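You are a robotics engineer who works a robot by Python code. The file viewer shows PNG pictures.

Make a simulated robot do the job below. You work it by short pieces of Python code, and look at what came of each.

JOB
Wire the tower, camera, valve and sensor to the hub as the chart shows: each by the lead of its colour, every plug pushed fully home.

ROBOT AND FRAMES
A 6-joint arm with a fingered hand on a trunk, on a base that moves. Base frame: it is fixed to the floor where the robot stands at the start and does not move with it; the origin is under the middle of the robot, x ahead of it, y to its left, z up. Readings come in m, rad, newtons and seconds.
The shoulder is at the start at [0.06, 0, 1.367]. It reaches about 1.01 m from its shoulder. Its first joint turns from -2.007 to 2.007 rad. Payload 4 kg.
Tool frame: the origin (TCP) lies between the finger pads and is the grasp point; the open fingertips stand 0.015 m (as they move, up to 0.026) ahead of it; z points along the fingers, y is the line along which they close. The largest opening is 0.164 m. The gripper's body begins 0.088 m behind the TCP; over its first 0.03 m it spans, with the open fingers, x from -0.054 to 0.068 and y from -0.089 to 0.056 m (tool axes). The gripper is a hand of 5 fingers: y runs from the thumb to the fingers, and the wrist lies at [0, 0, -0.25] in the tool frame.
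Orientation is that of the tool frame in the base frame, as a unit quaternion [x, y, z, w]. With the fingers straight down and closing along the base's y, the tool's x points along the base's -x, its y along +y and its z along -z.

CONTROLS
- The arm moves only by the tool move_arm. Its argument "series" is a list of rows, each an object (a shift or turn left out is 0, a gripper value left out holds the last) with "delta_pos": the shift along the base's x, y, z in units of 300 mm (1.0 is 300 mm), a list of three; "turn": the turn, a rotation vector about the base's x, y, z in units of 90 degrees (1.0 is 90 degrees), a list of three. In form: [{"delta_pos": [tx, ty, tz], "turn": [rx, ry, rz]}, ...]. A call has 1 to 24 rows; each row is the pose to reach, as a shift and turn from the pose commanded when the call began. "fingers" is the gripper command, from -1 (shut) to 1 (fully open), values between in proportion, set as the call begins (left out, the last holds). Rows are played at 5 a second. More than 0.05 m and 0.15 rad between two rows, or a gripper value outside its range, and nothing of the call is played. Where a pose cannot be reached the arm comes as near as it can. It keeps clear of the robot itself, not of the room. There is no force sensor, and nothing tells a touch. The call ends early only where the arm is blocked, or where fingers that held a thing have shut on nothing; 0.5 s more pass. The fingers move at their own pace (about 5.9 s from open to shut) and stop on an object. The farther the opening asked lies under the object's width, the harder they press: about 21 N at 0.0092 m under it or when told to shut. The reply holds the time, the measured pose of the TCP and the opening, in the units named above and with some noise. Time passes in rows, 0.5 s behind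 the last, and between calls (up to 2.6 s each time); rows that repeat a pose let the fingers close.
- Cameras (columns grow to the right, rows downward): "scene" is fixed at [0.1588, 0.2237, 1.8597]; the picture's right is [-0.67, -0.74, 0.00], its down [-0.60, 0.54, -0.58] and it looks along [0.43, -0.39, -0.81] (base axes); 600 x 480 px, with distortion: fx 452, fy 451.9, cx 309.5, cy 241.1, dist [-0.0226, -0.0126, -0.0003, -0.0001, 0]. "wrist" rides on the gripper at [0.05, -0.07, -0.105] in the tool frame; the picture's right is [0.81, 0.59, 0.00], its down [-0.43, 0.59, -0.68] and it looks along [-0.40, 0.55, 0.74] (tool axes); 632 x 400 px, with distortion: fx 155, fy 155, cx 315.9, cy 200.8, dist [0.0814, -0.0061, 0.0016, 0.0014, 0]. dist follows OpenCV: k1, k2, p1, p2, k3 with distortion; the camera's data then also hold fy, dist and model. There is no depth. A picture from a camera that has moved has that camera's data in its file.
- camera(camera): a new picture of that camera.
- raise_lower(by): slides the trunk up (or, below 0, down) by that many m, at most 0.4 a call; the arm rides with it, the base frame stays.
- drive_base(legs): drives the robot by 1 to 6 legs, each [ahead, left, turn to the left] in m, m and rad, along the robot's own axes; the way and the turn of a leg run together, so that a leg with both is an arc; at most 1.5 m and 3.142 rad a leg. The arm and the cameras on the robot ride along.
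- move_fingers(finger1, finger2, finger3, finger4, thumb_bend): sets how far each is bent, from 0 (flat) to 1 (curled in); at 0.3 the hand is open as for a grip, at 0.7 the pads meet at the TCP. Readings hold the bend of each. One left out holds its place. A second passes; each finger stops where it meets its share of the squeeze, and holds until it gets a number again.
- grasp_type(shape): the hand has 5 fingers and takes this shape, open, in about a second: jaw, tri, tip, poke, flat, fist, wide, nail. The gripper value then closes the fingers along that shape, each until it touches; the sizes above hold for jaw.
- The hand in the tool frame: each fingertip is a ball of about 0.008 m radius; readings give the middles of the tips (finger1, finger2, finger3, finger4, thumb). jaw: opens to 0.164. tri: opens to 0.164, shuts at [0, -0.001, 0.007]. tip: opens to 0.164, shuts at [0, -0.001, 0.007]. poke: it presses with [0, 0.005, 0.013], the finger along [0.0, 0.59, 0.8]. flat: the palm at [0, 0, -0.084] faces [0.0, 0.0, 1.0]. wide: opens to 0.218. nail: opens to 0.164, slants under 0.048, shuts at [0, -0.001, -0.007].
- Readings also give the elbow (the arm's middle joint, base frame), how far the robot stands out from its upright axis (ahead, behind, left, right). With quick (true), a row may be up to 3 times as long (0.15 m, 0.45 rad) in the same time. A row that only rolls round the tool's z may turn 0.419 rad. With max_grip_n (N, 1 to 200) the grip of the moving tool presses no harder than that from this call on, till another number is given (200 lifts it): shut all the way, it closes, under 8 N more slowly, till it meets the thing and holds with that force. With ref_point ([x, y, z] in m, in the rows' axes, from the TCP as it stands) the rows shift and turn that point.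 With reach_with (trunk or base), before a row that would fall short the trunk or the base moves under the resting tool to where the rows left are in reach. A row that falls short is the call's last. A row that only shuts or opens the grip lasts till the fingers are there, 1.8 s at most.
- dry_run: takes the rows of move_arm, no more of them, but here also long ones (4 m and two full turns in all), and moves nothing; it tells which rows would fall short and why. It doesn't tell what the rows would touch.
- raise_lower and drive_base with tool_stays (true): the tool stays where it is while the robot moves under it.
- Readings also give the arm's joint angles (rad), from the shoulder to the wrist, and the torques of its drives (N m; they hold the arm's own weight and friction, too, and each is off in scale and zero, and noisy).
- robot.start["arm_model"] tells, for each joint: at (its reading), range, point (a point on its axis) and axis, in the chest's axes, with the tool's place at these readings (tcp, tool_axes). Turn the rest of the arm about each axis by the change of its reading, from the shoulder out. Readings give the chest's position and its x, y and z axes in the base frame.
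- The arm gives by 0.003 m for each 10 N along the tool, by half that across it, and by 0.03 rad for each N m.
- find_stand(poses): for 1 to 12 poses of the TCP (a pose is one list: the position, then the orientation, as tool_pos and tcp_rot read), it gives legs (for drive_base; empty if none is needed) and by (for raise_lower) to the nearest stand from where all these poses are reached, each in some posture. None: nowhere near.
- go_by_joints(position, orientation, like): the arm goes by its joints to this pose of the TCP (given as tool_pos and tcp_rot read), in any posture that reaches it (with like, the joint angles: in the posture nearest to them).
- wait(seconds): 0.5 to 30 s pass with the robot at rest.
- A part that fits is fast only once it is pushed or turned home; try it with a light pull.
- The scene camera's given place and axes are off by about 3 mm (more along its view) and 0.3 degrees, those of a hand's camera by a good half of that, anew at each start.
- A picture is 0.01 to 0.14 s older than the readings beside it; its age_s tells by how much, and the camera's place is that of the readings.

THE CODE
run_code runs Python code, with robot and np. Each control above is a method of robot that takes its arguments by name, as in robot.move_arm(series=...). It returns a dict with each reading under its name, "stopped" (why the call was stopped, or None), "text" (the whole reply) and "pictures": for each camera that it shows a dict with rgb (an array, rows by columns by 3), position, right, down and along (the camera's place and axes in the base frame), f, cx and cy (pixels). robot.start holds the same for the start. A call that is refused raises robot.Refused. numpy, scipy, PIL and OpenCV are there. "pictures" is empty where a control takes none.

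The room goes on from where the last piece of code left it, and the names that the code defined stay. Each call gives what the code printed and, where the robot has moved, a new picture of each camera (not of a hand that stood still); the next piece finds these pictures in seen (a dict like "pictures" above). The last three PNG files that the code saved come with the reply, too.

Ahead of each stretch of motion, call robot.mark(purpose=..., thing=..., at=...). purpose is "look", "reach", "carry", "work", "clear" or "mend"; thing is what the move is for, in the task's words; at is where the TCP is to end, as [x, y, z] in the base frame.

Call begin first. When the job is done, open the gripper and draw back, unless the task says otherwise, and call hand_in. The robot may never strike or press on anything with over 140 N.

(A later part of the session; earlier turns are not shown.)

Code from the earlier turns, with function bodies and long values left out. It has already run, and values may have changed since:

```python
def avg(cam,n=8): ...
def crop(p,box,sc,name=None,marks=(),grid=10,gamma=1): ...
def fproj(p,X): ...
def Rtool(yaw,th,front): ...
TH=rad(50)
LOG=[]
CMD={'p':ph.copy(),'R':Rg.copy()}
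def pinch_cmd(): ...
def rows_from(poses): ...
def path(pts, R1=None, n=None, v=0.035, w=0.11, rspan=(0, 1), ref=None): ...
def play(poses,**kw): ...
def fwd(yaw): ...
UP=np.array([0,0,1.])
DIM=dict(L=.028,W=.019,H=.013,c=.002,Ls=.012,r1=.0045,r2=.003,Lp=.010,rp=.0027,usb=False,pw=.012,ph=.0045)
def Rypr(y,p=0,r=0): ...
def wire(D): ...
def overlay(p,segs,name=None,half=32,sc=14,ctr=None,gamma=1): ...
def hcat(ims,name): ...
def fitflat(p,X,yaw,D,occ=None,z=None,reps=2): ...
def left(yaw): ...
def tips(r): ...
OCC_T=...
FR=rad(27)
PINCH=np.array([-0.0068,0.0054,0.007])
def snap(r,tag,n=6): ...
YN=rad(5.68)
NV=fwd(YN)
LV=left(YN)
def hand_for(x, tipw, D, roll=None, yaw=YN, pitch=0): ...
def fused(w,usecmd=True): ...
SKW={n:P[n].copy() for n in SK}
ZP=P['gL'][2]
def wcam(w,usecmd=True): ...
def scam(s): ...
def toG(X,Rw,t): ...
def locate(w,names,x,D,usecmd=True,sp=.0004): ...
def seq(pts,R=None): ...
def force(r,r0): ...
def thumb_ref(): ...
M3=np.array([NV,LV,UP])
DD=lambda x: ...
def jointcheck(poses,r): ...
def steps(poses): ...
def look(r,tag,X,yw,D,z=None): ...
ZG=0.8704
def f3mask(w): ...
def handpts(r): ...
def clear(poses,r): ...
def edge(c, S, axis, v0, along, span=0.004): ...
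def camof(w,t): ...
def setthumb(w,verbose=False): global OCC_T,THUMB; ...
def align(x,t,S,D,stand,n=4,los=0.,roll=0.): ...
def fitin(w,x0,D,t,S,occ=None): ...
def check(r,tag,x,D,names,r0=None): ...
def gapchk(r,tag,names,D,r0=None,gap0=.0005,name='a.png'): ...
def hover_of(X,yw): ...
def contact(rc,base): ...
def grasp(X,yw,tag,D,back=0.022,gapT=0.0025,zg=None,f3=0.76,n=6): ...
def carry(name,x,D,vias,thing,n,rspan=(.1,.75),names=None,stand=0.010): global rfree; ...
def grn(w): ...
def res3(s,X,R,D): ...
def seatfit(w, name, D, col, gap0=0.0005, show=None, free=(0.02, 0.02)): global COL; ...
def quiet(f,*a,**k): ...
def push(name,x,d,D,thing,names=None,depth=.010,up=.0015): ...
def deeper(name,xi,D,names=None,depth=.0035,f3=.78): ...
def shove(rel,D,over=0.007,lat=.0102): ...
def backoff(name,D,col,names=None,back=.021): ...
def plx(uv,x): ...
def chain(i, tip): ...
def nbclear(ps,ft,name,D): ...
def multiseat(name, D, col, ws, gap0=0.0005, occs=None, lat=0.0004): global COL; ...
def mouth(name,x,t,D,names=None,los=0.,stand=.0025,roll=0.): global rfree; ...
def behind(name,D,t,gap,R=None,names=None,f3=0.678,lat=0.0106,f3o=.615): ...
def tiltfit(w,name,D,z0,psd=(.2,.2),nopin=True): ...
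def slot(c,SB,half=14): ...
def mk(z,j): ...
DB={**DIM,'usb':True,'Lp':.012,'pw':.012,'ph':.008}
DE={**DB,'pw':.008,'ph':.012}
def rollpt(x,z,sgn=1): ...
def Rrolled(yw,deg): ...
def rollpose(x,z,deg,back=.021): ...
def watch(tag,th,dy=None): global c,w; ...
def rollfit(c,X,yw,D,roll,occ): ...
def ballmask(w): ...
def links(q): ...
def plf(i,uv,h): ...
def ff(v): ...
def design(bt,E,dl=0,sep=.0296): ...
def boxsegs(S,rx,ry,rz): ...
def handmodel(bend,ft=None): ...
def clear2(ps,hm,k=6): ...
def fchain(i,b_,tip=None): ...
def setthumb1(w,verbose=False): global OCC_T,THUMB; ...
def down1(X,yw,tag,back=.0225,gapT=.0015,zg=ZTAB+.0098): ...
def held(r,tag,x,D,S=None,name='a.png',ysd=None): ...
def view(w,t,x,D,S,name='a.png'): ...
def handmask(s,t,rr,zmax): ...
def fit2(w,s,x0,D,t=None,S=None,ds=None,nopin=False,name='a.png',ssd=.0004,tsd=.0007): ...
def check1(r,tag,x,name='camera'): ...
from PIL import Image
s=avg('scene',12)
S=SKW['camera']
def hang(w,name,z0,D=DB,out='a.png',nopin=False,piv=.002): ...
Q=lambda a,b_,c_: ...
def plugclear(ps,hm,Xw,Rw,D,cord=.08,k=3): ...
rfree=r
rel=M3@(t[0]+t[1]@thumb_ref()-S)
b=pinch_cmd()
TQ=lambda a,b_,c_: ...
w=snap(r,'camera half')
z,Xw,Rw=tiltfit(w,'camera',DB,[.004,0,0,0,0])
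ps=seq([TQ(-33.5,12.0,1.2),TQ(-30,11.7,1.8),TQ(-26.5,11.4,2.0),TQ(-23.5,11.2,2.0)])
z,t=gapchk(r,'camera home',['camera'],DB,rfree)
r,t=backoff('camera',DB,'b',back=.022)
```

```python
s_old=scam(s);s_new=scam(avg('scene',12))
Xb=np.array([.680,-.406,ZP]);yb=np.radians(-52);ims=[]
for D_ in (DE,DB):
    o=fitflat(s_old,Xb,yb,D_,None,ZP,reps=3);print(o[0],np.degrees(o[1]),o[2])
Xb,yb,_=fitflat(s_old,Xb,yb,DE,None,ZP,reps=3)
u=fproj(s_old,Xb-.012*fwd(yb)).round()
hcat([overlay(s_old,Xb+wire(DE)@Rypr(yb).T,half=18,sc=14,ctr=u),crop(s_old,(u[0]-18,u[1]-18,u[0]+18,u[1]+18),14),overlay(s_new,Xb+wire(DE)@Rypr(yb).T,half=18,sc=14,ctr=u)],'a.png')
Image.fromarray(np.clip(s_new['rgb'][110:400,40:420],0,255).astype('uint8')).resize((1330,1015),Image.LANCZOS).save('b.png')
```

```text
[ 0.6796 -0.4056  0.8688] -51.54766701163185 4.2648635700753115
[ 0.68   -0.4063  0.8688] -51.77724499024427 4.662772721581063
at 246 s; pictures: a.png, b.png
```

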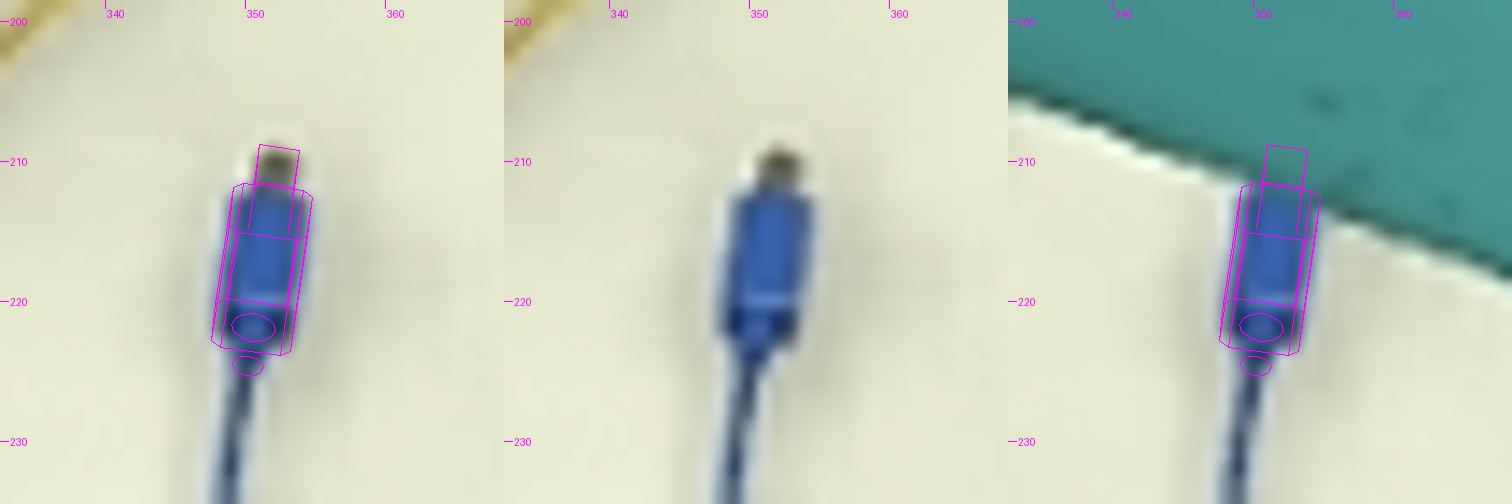

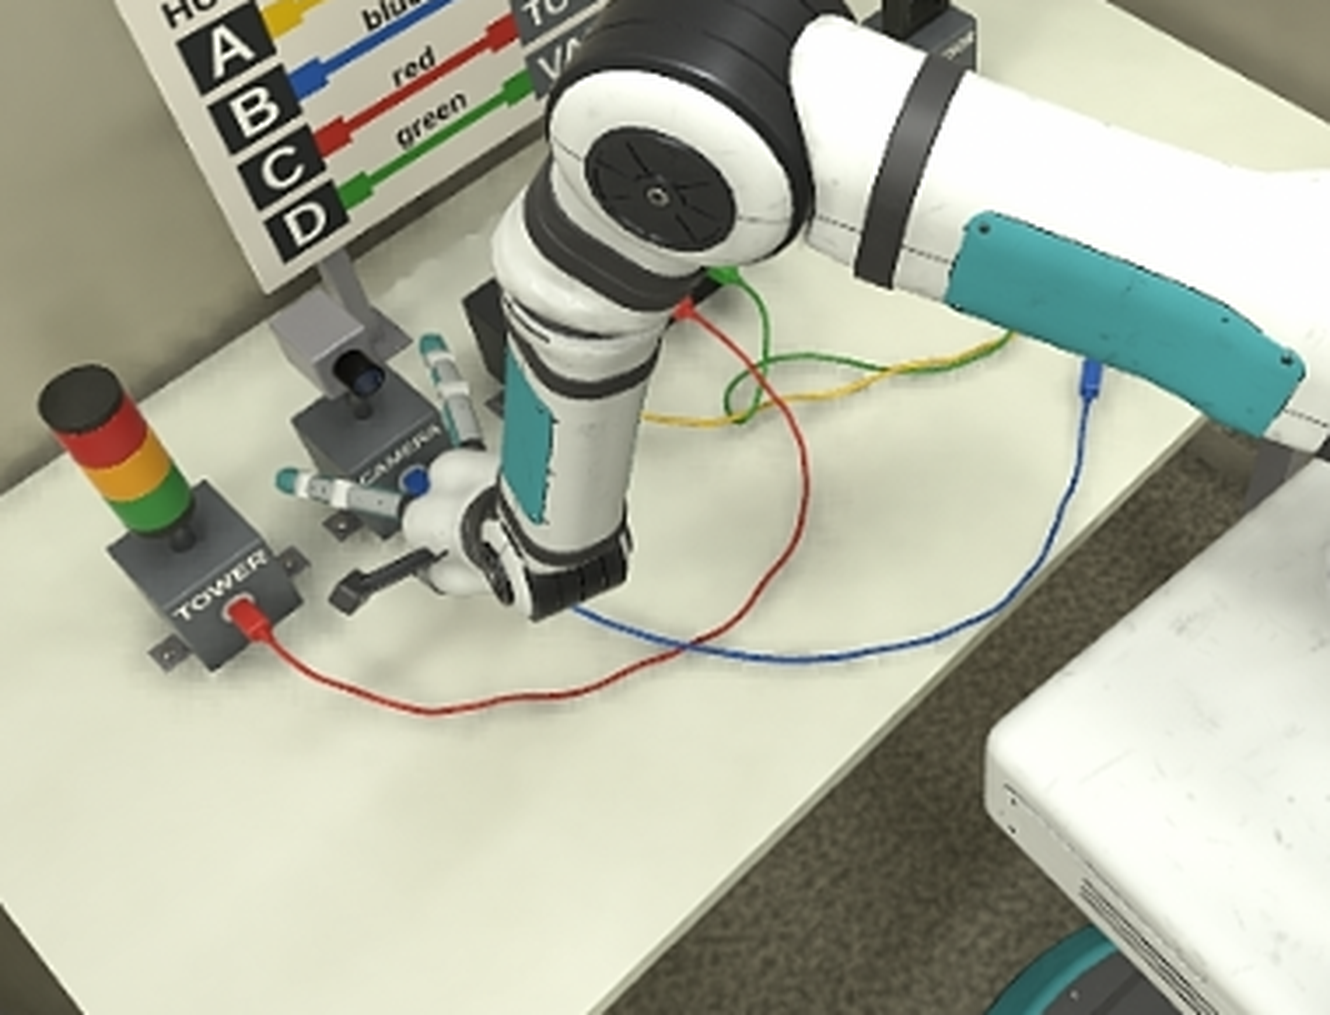

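```python
X,yw=Xb.copy(),yb;b=pinch_cmd();hv=hover_of(X,yw)-.010*left(yw)+.008*UP
ps=path([b+.030*UP-.012*NV+.0012*LV,b+.055*UP-.07*NV-.02*LV,np.r_[.72,-.2,.96],hv+.025*UP-.012*fwd(yw),hv],Rtool(yw,TH,FR),n=22,rspan=(.14,.9));steps(ps);jointcheck(ps,r)
hm=handmodel(r['bend'],r['fingertips']);m=clear2(ps,hm);print([((M3@(p_+R_@PINCH-b))*1000).round().tolist() for p_,R_ in ps[:5]])
d=robot.dry_run(series=rows_from(ps));print(d['text'])
```

```text
22 rows; max step 0.035 0.06948619678944432
q min [-0.6   0.97  1.7   0.67 -1.05  0.87  0.  ] max [ 0.07  1.18  2.32  0.85 -0.64  1.32  0.  ] step [0.07 0.05 0.09 0.05 0.04 0.04 0.  ]
clear [('f2.0', 'camhead', 27.2), ('f2.1', 'lens', 28.1), ('th.0', 'table', 28.2), ('f2.0', 'lens', 28.4), ('f3.0', 'table', 30.9), ('f2.1', 'camhead', 34.9)]
[[-4.0, 0.0, 15.0], [-12.0, 1.0, 30.0], [-27.0, -1.0, 41.0], [-50.0, -9.0, 51.0], [-71.0, -20.0, 55.0]]
every row is in reach
fingertips at the last pose, as now bent (base frame): [[0.749, -0.355, 0.965], [0.656, -0.445, 0.99], [0.651, -0.378, 0.899], [0.649, -0.347, 0.95], [0.668, -0.362, 0.898]]
at 246 s; pictures: scene, wrist
```

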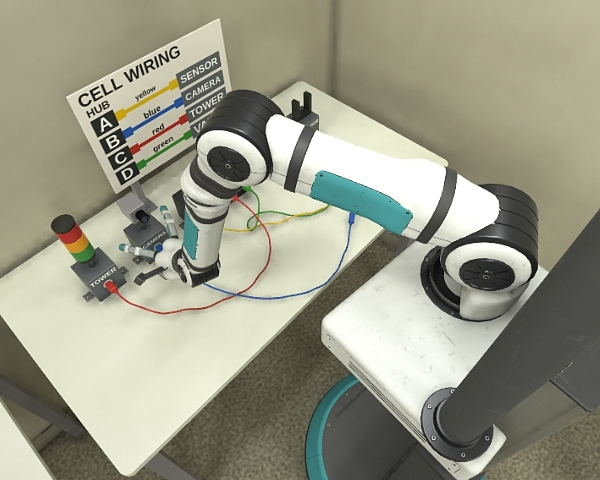

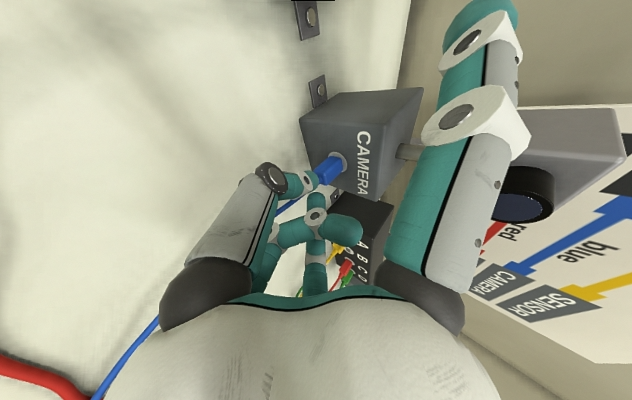

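```python
robot.mark(purpose='reach',thing='free plug of the blue lead',at=(rollpt(-4,23)-Rtool(yw,TH,FR)@thumb_ref()).tolist())
r=play(ps);tips(r);COL='b'
X,yw=look(r,'bR hover',X,yw,DE);w=LOG[-1];c=wcam(w)
print(fitflat(c,X,yw,DB,OCC_T,ZP,reps=3));o=rollfit(c,X,yw,DE,0.,OCC_T)
u=fproj(c,X-.008*fwd(yw)).round()
hcat([overlay(c,X+wire(DE)@Rypr(yw).T,half=28,sc=12,ctr=u),crop(w,(u[0]-28,u[1]-28,u[0]+28,u[1]+28),12)],'a.png')
```

```text
t 251.3 stopped None err mm [-0.4 -0.9 -0.7] rot err [-0.0006  0.0029  0.0024] tq [-0.21, -19.15, 0.05, 0.39, 0.19, -0.93, 0.12]
f3 [ 0.4 -6.2  1.9] thumb [-1.  16.7 -0.7] f4 [-25.7  11.   53.8] [0.15, 0.08, 0.67, 1.0, 0.69] None
bR hover 124
thumb [-0.9 17.  -0.5]
[ 0.6792 -0.4038  0.8688] -52.6039048603845 4.893119700744847 moved [-0.5  1.9  0. ]
(array([ 0.6794, -0.4042,  0.8688]), np.float64(-0.919204386878371), np.float64(5.421133698069469))
[ 0.6793 -0.4038] [-52.2  -0.5] 4.87
at 251 s; pictures: scene, wrist, a.png
```

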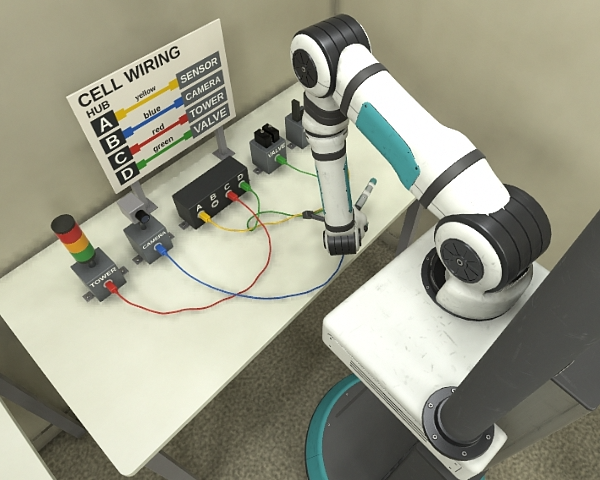

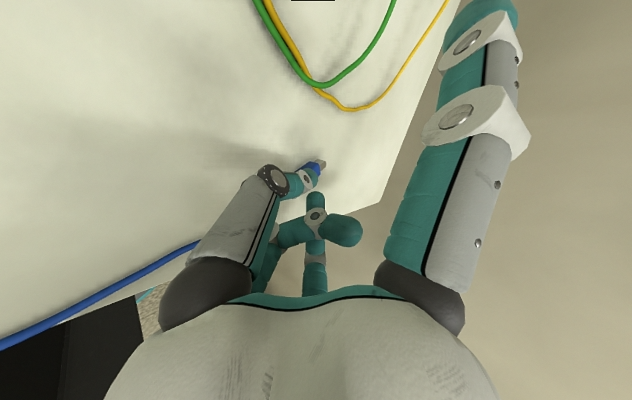

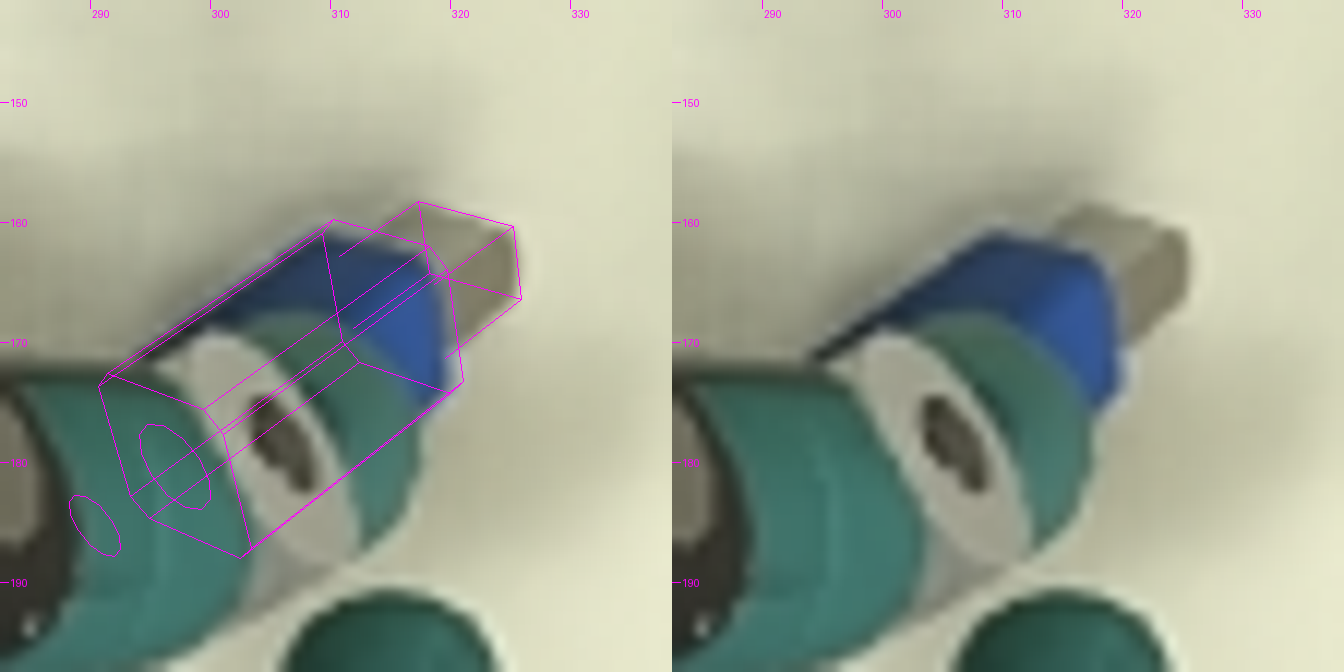

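```python
yw=np.radians(-52.0);Rg=Rtool(yw,TH,FR);ref=thumb_ref()
pts=[rollpt(-1,32)-.008*fwd(yw)]+[rollpt(*q) for q in[(-4,28),(-4,23.4),(-3.6,22.4),(0,22.6),(5,22.6),(10,22.1),(15,21.4),(21,22.4),(27,23.2),(33,23.4)]]+[rollpt(35,27.5)-.003*fwd(yw),rollpt(36,29)-.012*fwd(yw),rollpt(36,29)-.020*fwd(yw)]
ps=[(p_-Rg@ref,Rg) for p_ in pts];steps(ps);print(((CMD['p']+CMD['R']@ref-rollpt(0,0))@Rypr(yw)*1000).round(1))
robot.mark(purpose='work',thing='free blue plug, a quarter turn to match the slot',at=ps[-1][0].tolist())
r=play(ps);tips(r);X0b=X.copy()
w=snap(r,'bR rolled');setthumb(w);c=wcam(w);Xn=X+.0148*left(yw)
u=fproj(c,Xn-.008*fwd(yw)).round()
hcat([overlay(c,np.r_[Xn+wire(DB)@Rypr(yw).T],half=32,sc=11,ctr=u),crop(w,(u[0]-32,u[1]-32,u[0]+32,u[1]+32),11)],'a.png')
```

```text
14 rows; max step 0.018 0.00590655406883133
[-22.1  10.1  35.5]
t 254.5 stopped None err mm [-0.9  0.5  0.3] rot err [-0.004   0.0024 -0.0021] tq [-0.55, -20.42, 0.25, 0.35, 0.29, -0.98, 0.08]
f3 [ 0.4 -6.2  1.9] thumb [-1.  16.7 -0.7] f4 [-25.7  11.   53.8] [0.15, 0.08, 0.67, 1.0, 0.69] None
bR rolled 125
thumb [-0.9 17.2 -0.7]
at 254 s; pictures: scene, wrist, a.png
```

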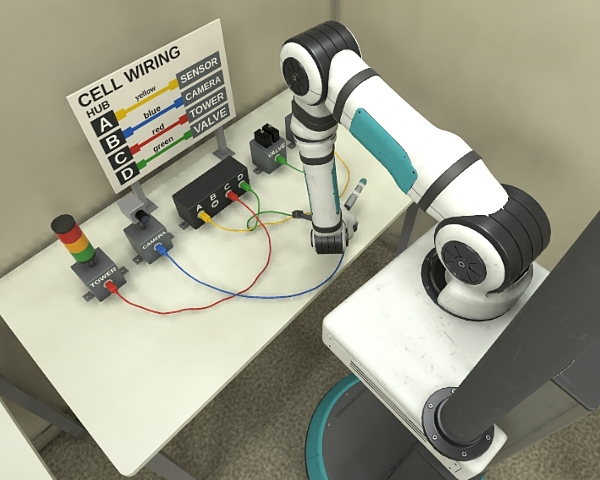

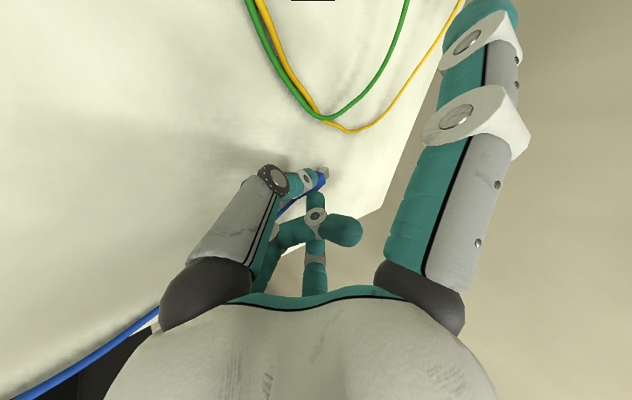

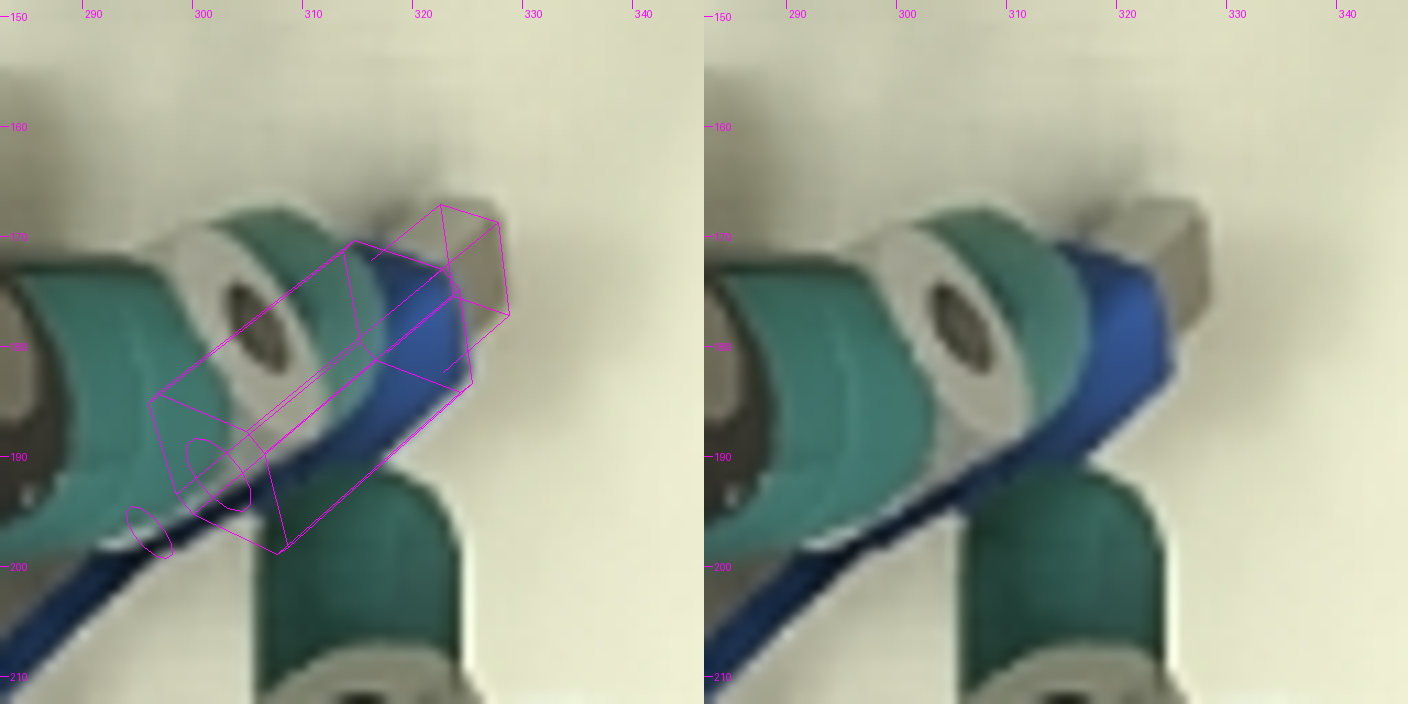

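```python
print(fitflat(c,Xn,yw,DB,OCC_T,ZP,reps=3),fitflat(c,Xn,yw,DE,OCC_T,ZP,reps=3));o=rollfit(c,Xn,yw,DB,0.,OCC_T)
X,yw,_=fitflat(c,Xn,yw,DB,OCC_T,ZP,reps=3)
robot.mark(purpose='reach',thing='free plug of the blue lead',at=(X-.021*fwd(yw)-Rtool(yw,TH,FR)@PINCH).tolist())
r=robot.move_fingers(finger3=.60);tips(r)
X,yw=look(r,'bR hover2',X,yw,DB);o=rollfit(wcam(LOG[-1]),X,yw,DB,0.,OCC_T);print(ZG)
```

```text
(array([ 0.6925, -0.3951,  0.8688]), np.float64(-0.8914689353501568), np.float64(7.310404853743331)) (array([ 0.6927, -0.3949,  0.8688]), np.float64(-0.8761359302590416), np.float64(7.575052582743508))
[ 0.6924 -0.3948] [-51.8  -0.1] 7.24
f3 [ -0.4 -20.   -0.5] thumb [-1.  16.7 -0.7] f4 [-25.7  11.   53.8] [0.15, 0.08, 0.6, 1.0, 0.69] None
bR hover2 126
thumb [-0.9 17.2 -0.7]
[ 0.6924 -0.395   0.8688] -50.72778241564916 5.292350707966506 moved [-0.1  0.   0. ]
[ 0.6925 -0.3951] [-50.8  -0.3] 5.22
0.8704
at 256 s; pictures: scene, wrist, a.png
```

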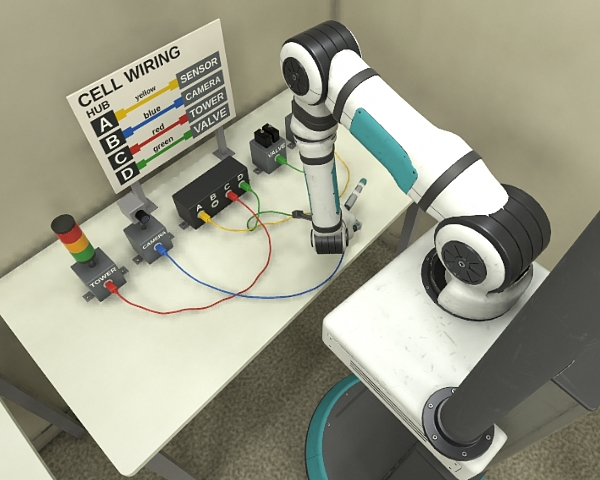

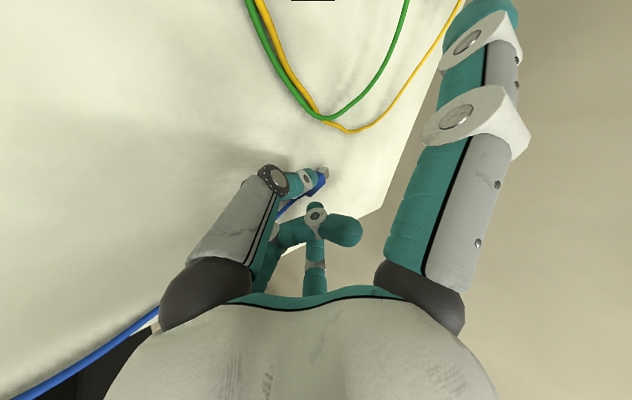

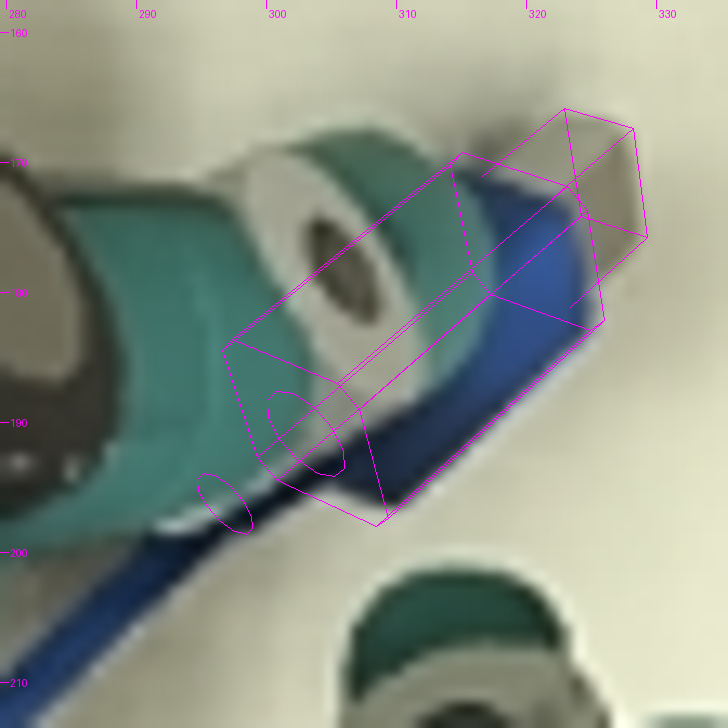

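```python
r,x=grasp(X,yw,'bR',DB,gapT=.002,back=.021);x=held(r,'bR gripped',x+[0,.002,0,0,0,0],DB)
```

```text
t 257.1 stopped None err mm [-0.4 -0.6 -0.5] rot err [ 0.0001  0.0013 -0.0041] tq [-0.78, -20.04, 0.08, 0.64, 0.19, -1.04, 0.1]
f3 [ -1.  -20.1   0.5] thumb [-1.  16.7 -0.7] f4 [-25.7  11.   53.8] [0.15, 0.08, 0.6, 1.0, 0.69] None
bR down 127
thumb [-0.9 17.2 -0.7]
before [21.1  0.1 -1.5] [-0.9  0.   0.1] 5.059004775523179
f3 [ 2.1 -9.5  0.3] thumb [-0.3 17.1 -1.6] f4 [-25.7  11.   53.8] [0.15, 0.08, 0.65, 1.0, 0.68] None
258.4 [0.13, -19.07, 0.06, 0.13, 0.19, -0.78, 0.04]
bR gripped 128
thumb [-1.1 18.1 -1.1]
plug mm [23.19  5.56 -2.23] ypr deg [ 5.5 -2.1 -3.6] tip [35.13  6.71 -2.66] bloom 0.18 rms 3.9
at 258 s; pictures: scene, wrist, a.png
```

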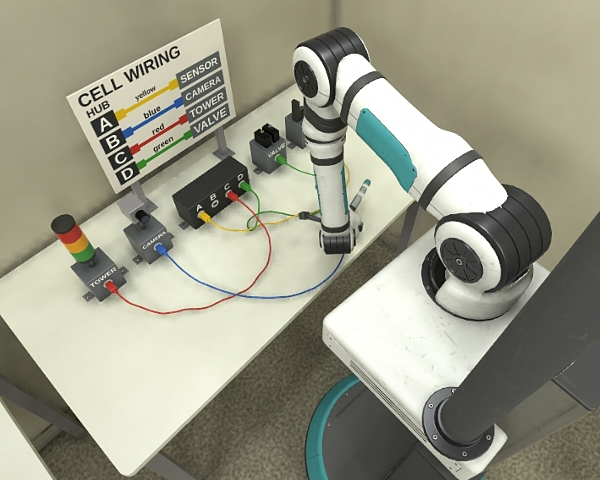

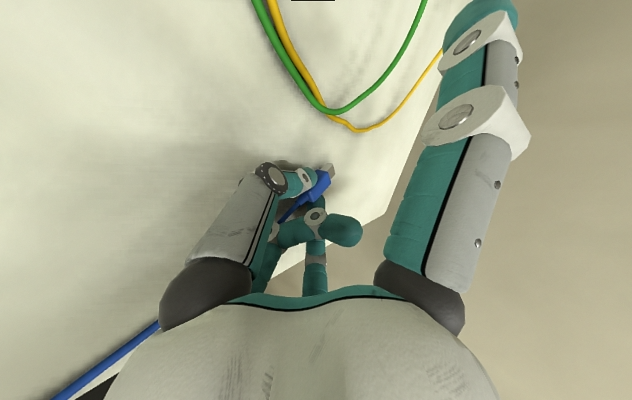

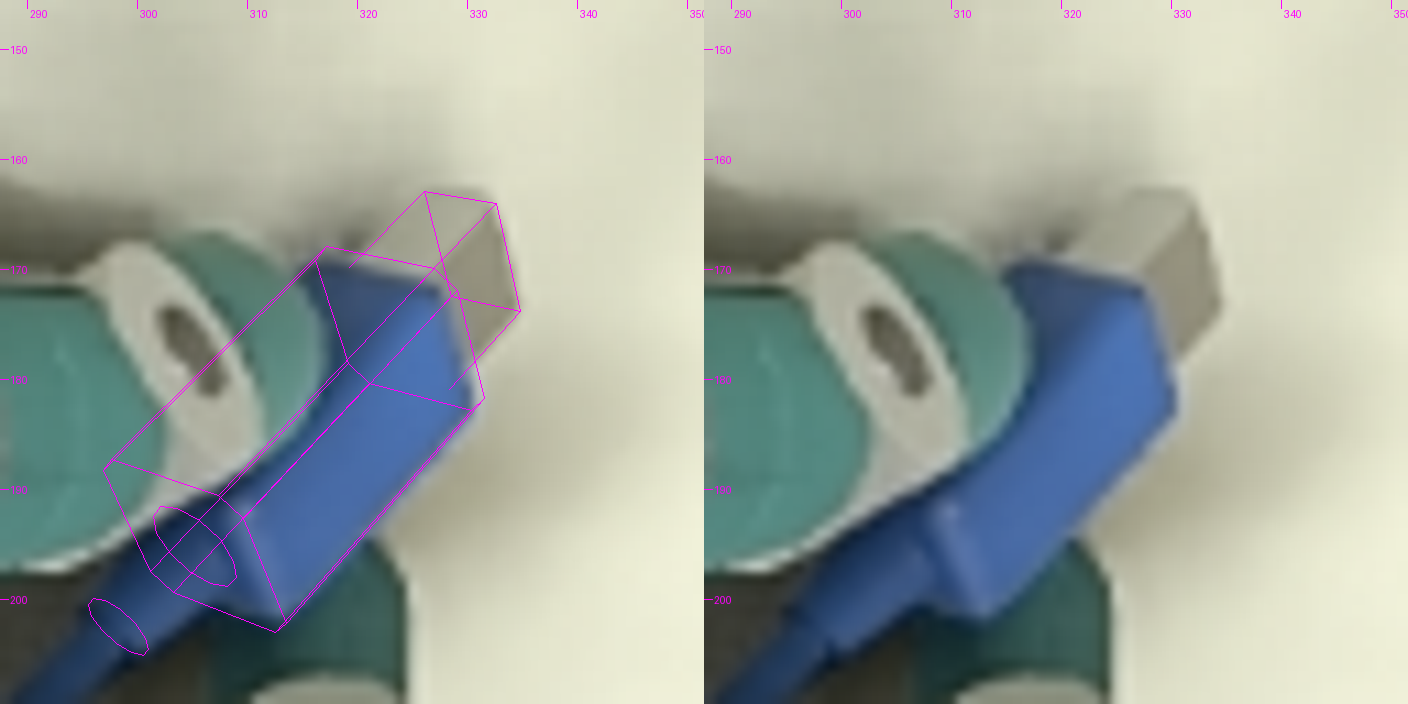

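```python
S=SKW['B'];b=pinch_cmd()
vias=[b+.030*UP+.004*fwd(yw),np.r_[.715,-.345,.935],np.r_[.785,-.22,.945],S-.105*NV-.008*LV+.016*UP]
g,Rt=hand_for(x,S-.010*NV,DB,roll=0);ps=path(vias+[g-0.025*NV+0.002*UP,g],Rt,n=18,rspan=(.1,.8))
m=min(min(nbclear(ps+[(ps[-1][0]+.034*NV,Rt)],r['fingertips'],n_,DIM).values()) for n_ in 'AC');assert m>.003
r,x,t=carry('B',x,DB,vias,'blue plug to hub socket B',18,rspan=(.1,.8));view(LOG[-1],t,x,DB,S,'b.png')
```

```text
to A {('f3', 'body'): np.float64(47.2), ('f3', 'cord'): np.float64(51.8), ('th', 'body'): np.float64(5.2), ('th', 'cord'): np.float64(8.1)}
to C {('f3', 'body'): np.float64(10.9), ('f3', 'cord'): np.float64(15.0), ('th', 'body'): np.float64(47.8), ('th', 'cord'): np.float64(49.7)}
18 rows; max step 0.028 0.08805713803566817
q min [-0.14  1.02  1.81  0.07 -1.02  1.17  0.  ] max [ 0.09  1.21  2.23  0.7  -0.76  1.26  0.  ] step [0.03 0.04 0.06 0.07 0.04 0.01 0.  ]
clearance [(('th', 'hub'), 14), (('f3', 'hub'), 15), (('f1', 'hub'), 22), (('f1d', 'hub'), 26)]
clearance [(('f1', 'hub'), 22), (('f1d', 'hub'), 33), (('th', 'hub'), 36), (('f3', 'hub'), 37)]
t 262.4 stopped None err mm [ 0.9  0.2 -0.3] rot err [ 0.001   0.0045 -0.0025] tq [-0.62, -24.8, 0.24, -3.68, 0.08, -1.01, 0.04]
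f3 [ 2.1 -9.5  0.3] thumb [-0.3 17.1 -1.6] f4 [-25.7  11.   53.8] [0.15, 0.08, 0.64, 1.0, 0.69] None
B pre 129
thumb [-1.  17.8 -1. ]
plug mm [24.77  5.41 -2.49] ypr deg [ 5.7 -2.1 -2.6] tip [36.7   6.6  -2.93] bloom 0.14 rms 4.1
locate [-0.04 -0.49  0.36 -0.03 -0.15 -0.21] [0.3 0.4] [np.float64(8.4)]
tip-socket mm (in,left,up) [-8.48 -0.7  -0.68] ypr [ 0.1 -0.2  1.1]
bottom (-42.61, 35.4) R 0.01207671042955713
at 262 s; pictures: scene, wrist, a.png, b.png
```

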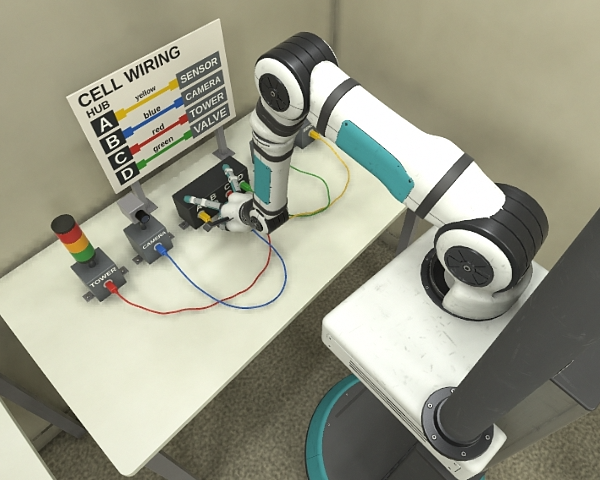

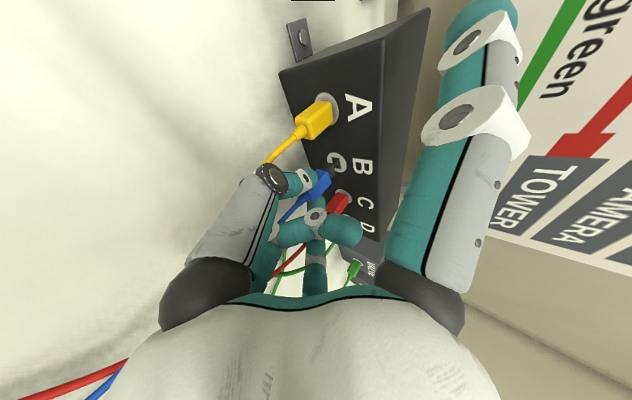

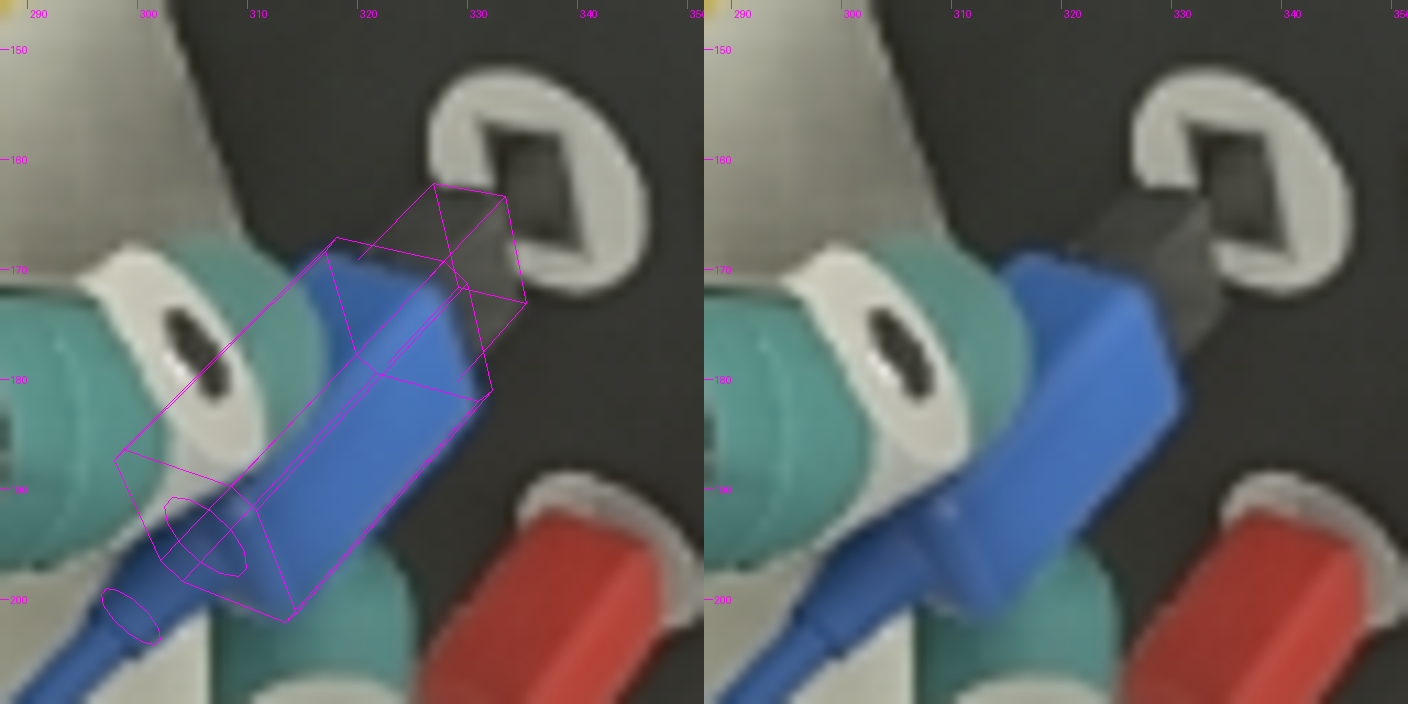

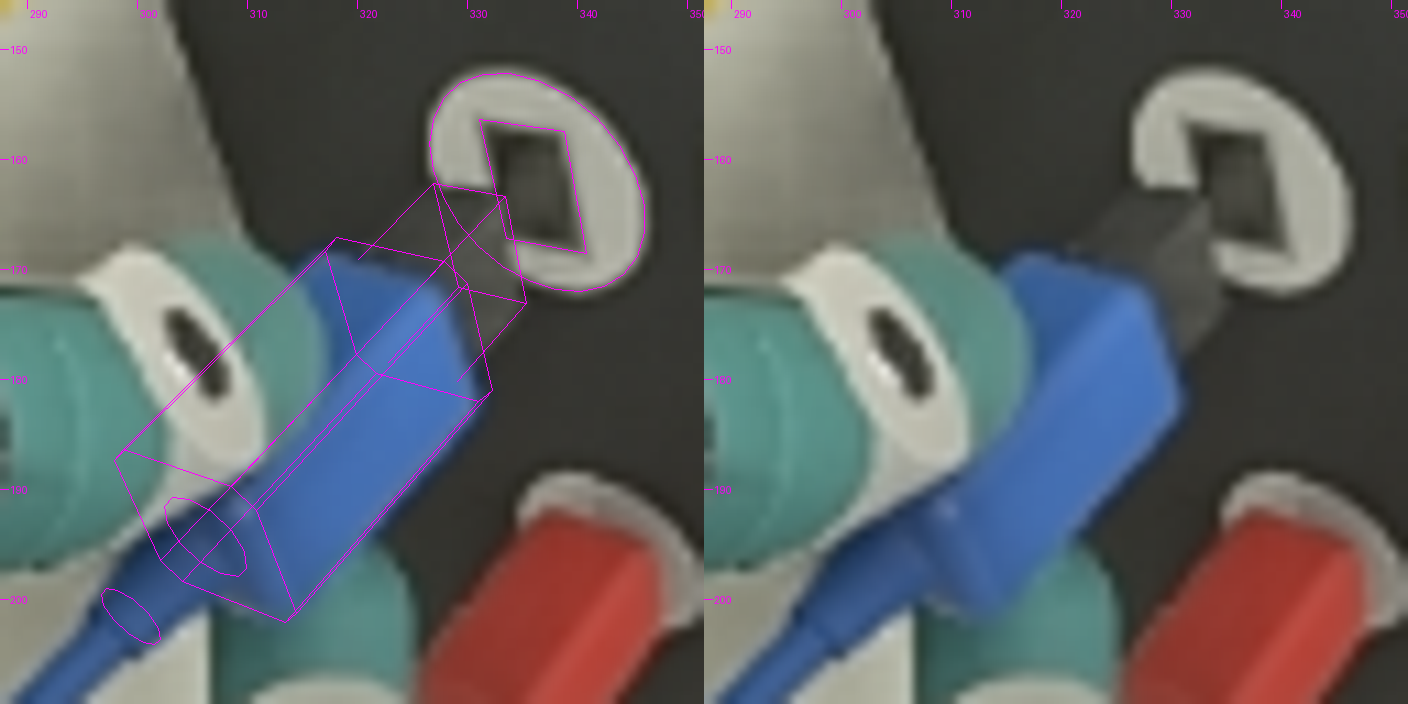

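```python
r,x,t,d=mouth('B',x,t,DB,roll=0.)
o=multiseat('A',DIM,'y',LOG[-2:]);o=multiseat('C',DIM,'r',LOG[-2:]);setthumb(LOG[-1]);COL='b'
```

```text
t 263.5 stopped None err mm [ 0.1  1.  -0.6] rot err [-0.0021  0.0013  0.0008] tq [0.07, -24.51, 0.3, -4.64, 0.07, -0.95, 0.05]
f3 [ 2.1 -9.5  0.3] thumb [-0.3 17.1 -1.6] f4 [-25.7  11.   53.8] [0.15, 0.08, 0.64, 1.0, 0.69] None
B mouth 130
thumb [-1.  17.8 -1. ]
plug mm [23.96  5.32 -2.43] ypr deg [ 5.8 -1.8 -4.1] tip [35.89  6.53 -2.81] bloom 0.22 rms 4.2
locate [-0.46 -0.71  0.05 -0.06  0.02 -0.28] [-0.1  0.6] [np.float64(6.9)]
tip-socket mm (in,left,up) [-4.38  0.05  0.25] ypr [ 0.2  0.5 -1.6]
A ['B pre', 'B mouth'] gap 0.6 yaw,roll,pitch [2.2 6.6 0.5] left,up [-0.35 -0.23] bloom 0.19 rms 4.8
C ['B pre', 'B mouth'] gap 0.39 yaw,roll,pitch [ 1.9  4.2 -0.7] left,up [-0.05 -0.01] bloom 0.09 rms 3.2
thumb [-1.  17.8 -1. ]
at 263 s; pictures: scene, wrist, a.png, b.png
```

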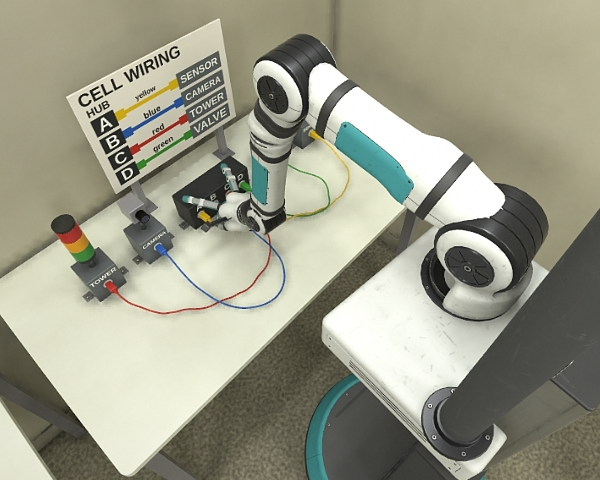

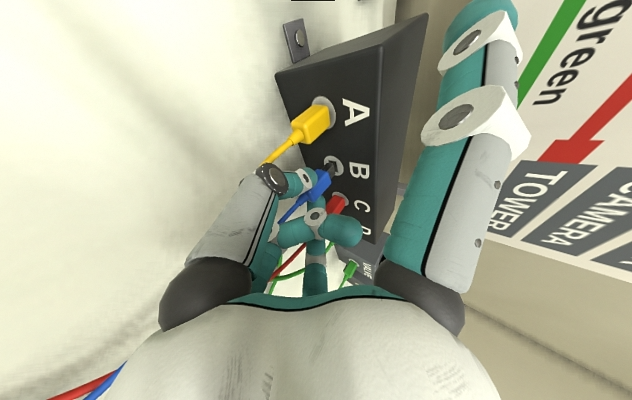

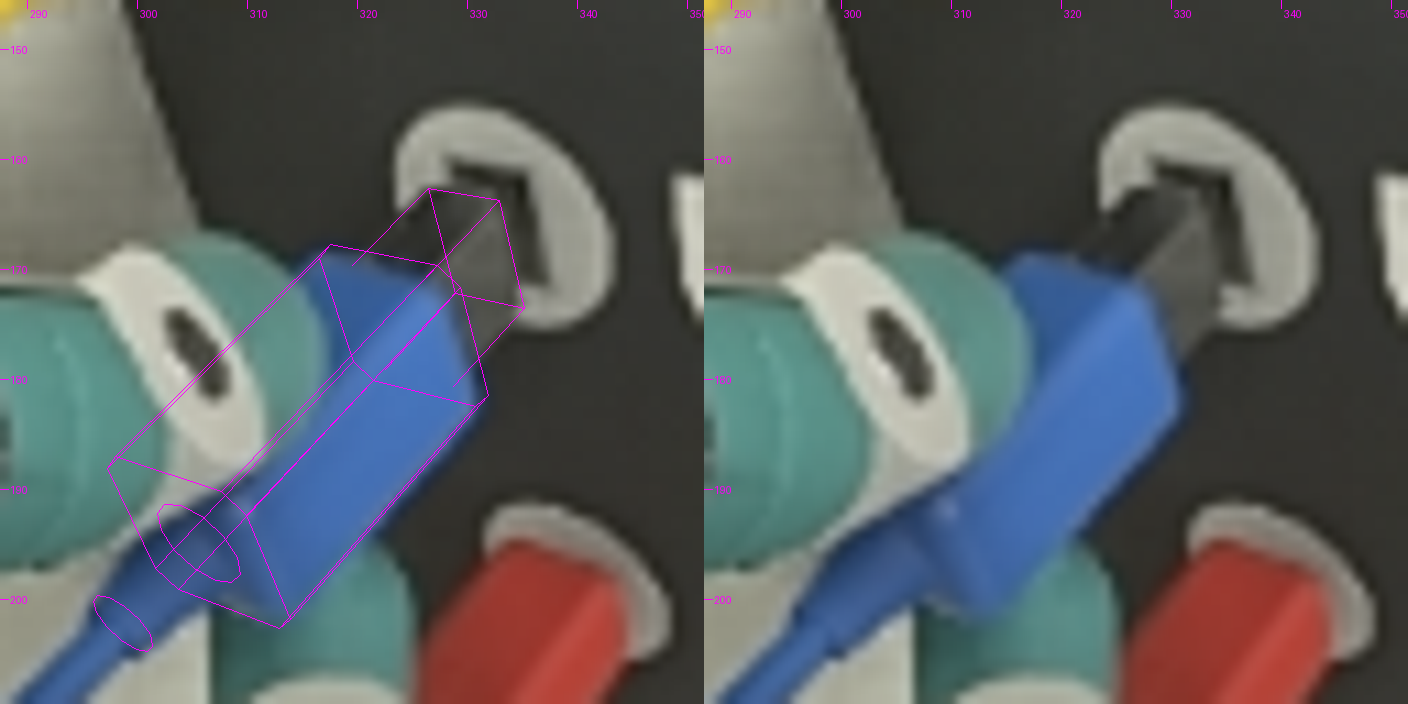

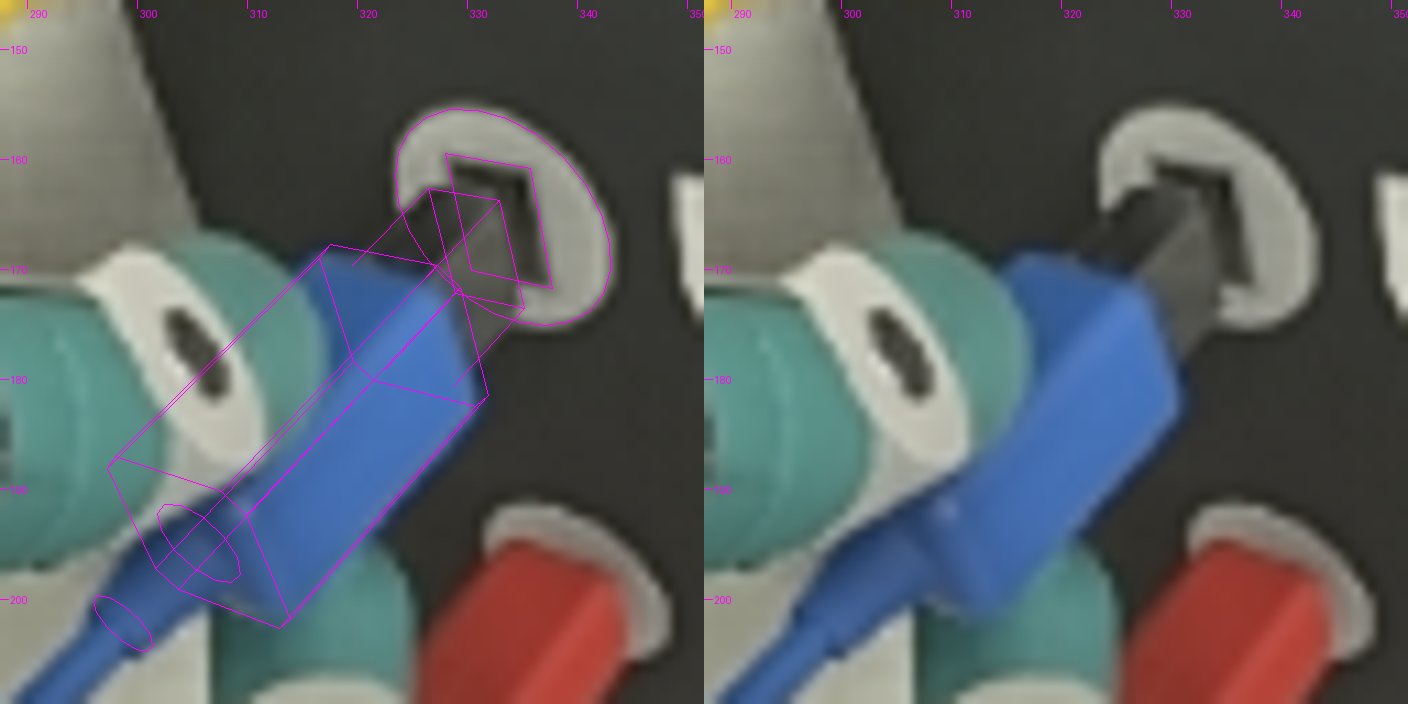

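```python
r,xi,t,gap=push('B',x,d+.0005*NV,DB,'blue plug into hub socket B',depth=.010,up=.0012)
z,Xw,Rw=tiltfit(LOG[-1],'B',DB,[gap,0,0,0,0])
```

```text
clearance [(('th', 'hub'), 16), (('f3', 'hub'), 17), (('f1', 'hub'), 21), (('f1d', 'hub'), 27)]
t 264.7 stopped None err mm [-3.4 -0.9 -1.6] rot err [-0.0006  0.0044  0.0011] tq [-0.26, -27.21, 0.37, -6.72, 0.0, -1.7, 0.02]
f3 [  0.9 -10.2   0.1] thumb [-1.2 16.4 -0.2] f4 [-25.7  11.   53.8] [0.15, 0.08, 0.64, 1.0, 0.69] None
force by hand N (in,left,up) [2.7 0.2 1.7] res [ 0.6  0.6  0.2 -0.4 -0.3  0.1]
B in 131
thumb [-0.9 17.4 -0.7]
locate [ 0.36  0.11  0.32  0.   -0.05  0.02] [ 0.2 -0.1] [np.float64(5.1)]
plug mm [16.95  4.96 -3.75] ypr deg [ 8.3 -0.9 -1.2] tip [28.83  6.7  -3.94] bloom 0.55 rms 3.7
tip-socket mm (in,left,up) [ 0.25  0.33 -1.19] ypr [2.7 1.3 1.2]
IN: plug mm [16.88  4.81 -2.87] [ 7.9  0.4 -1.6] gap,left,up [11.87  0.03 -0.06] ypr to socket [2.2 2.6 0.8] rms 3.9
B in GAP 12.73 yaw,roll [-0.4  0.7] bloom 0.07 rms 4.1
pinch rel [-29.2  -3.7   1.5]
gap 11.76 yaw,roll,pitch [2.5 0.4 3. ] bloom 0.19 rms 3.96 rear [-41.7  -1.9  -2.2]
at 265 s; pictures: scene, wrist, a.png
```

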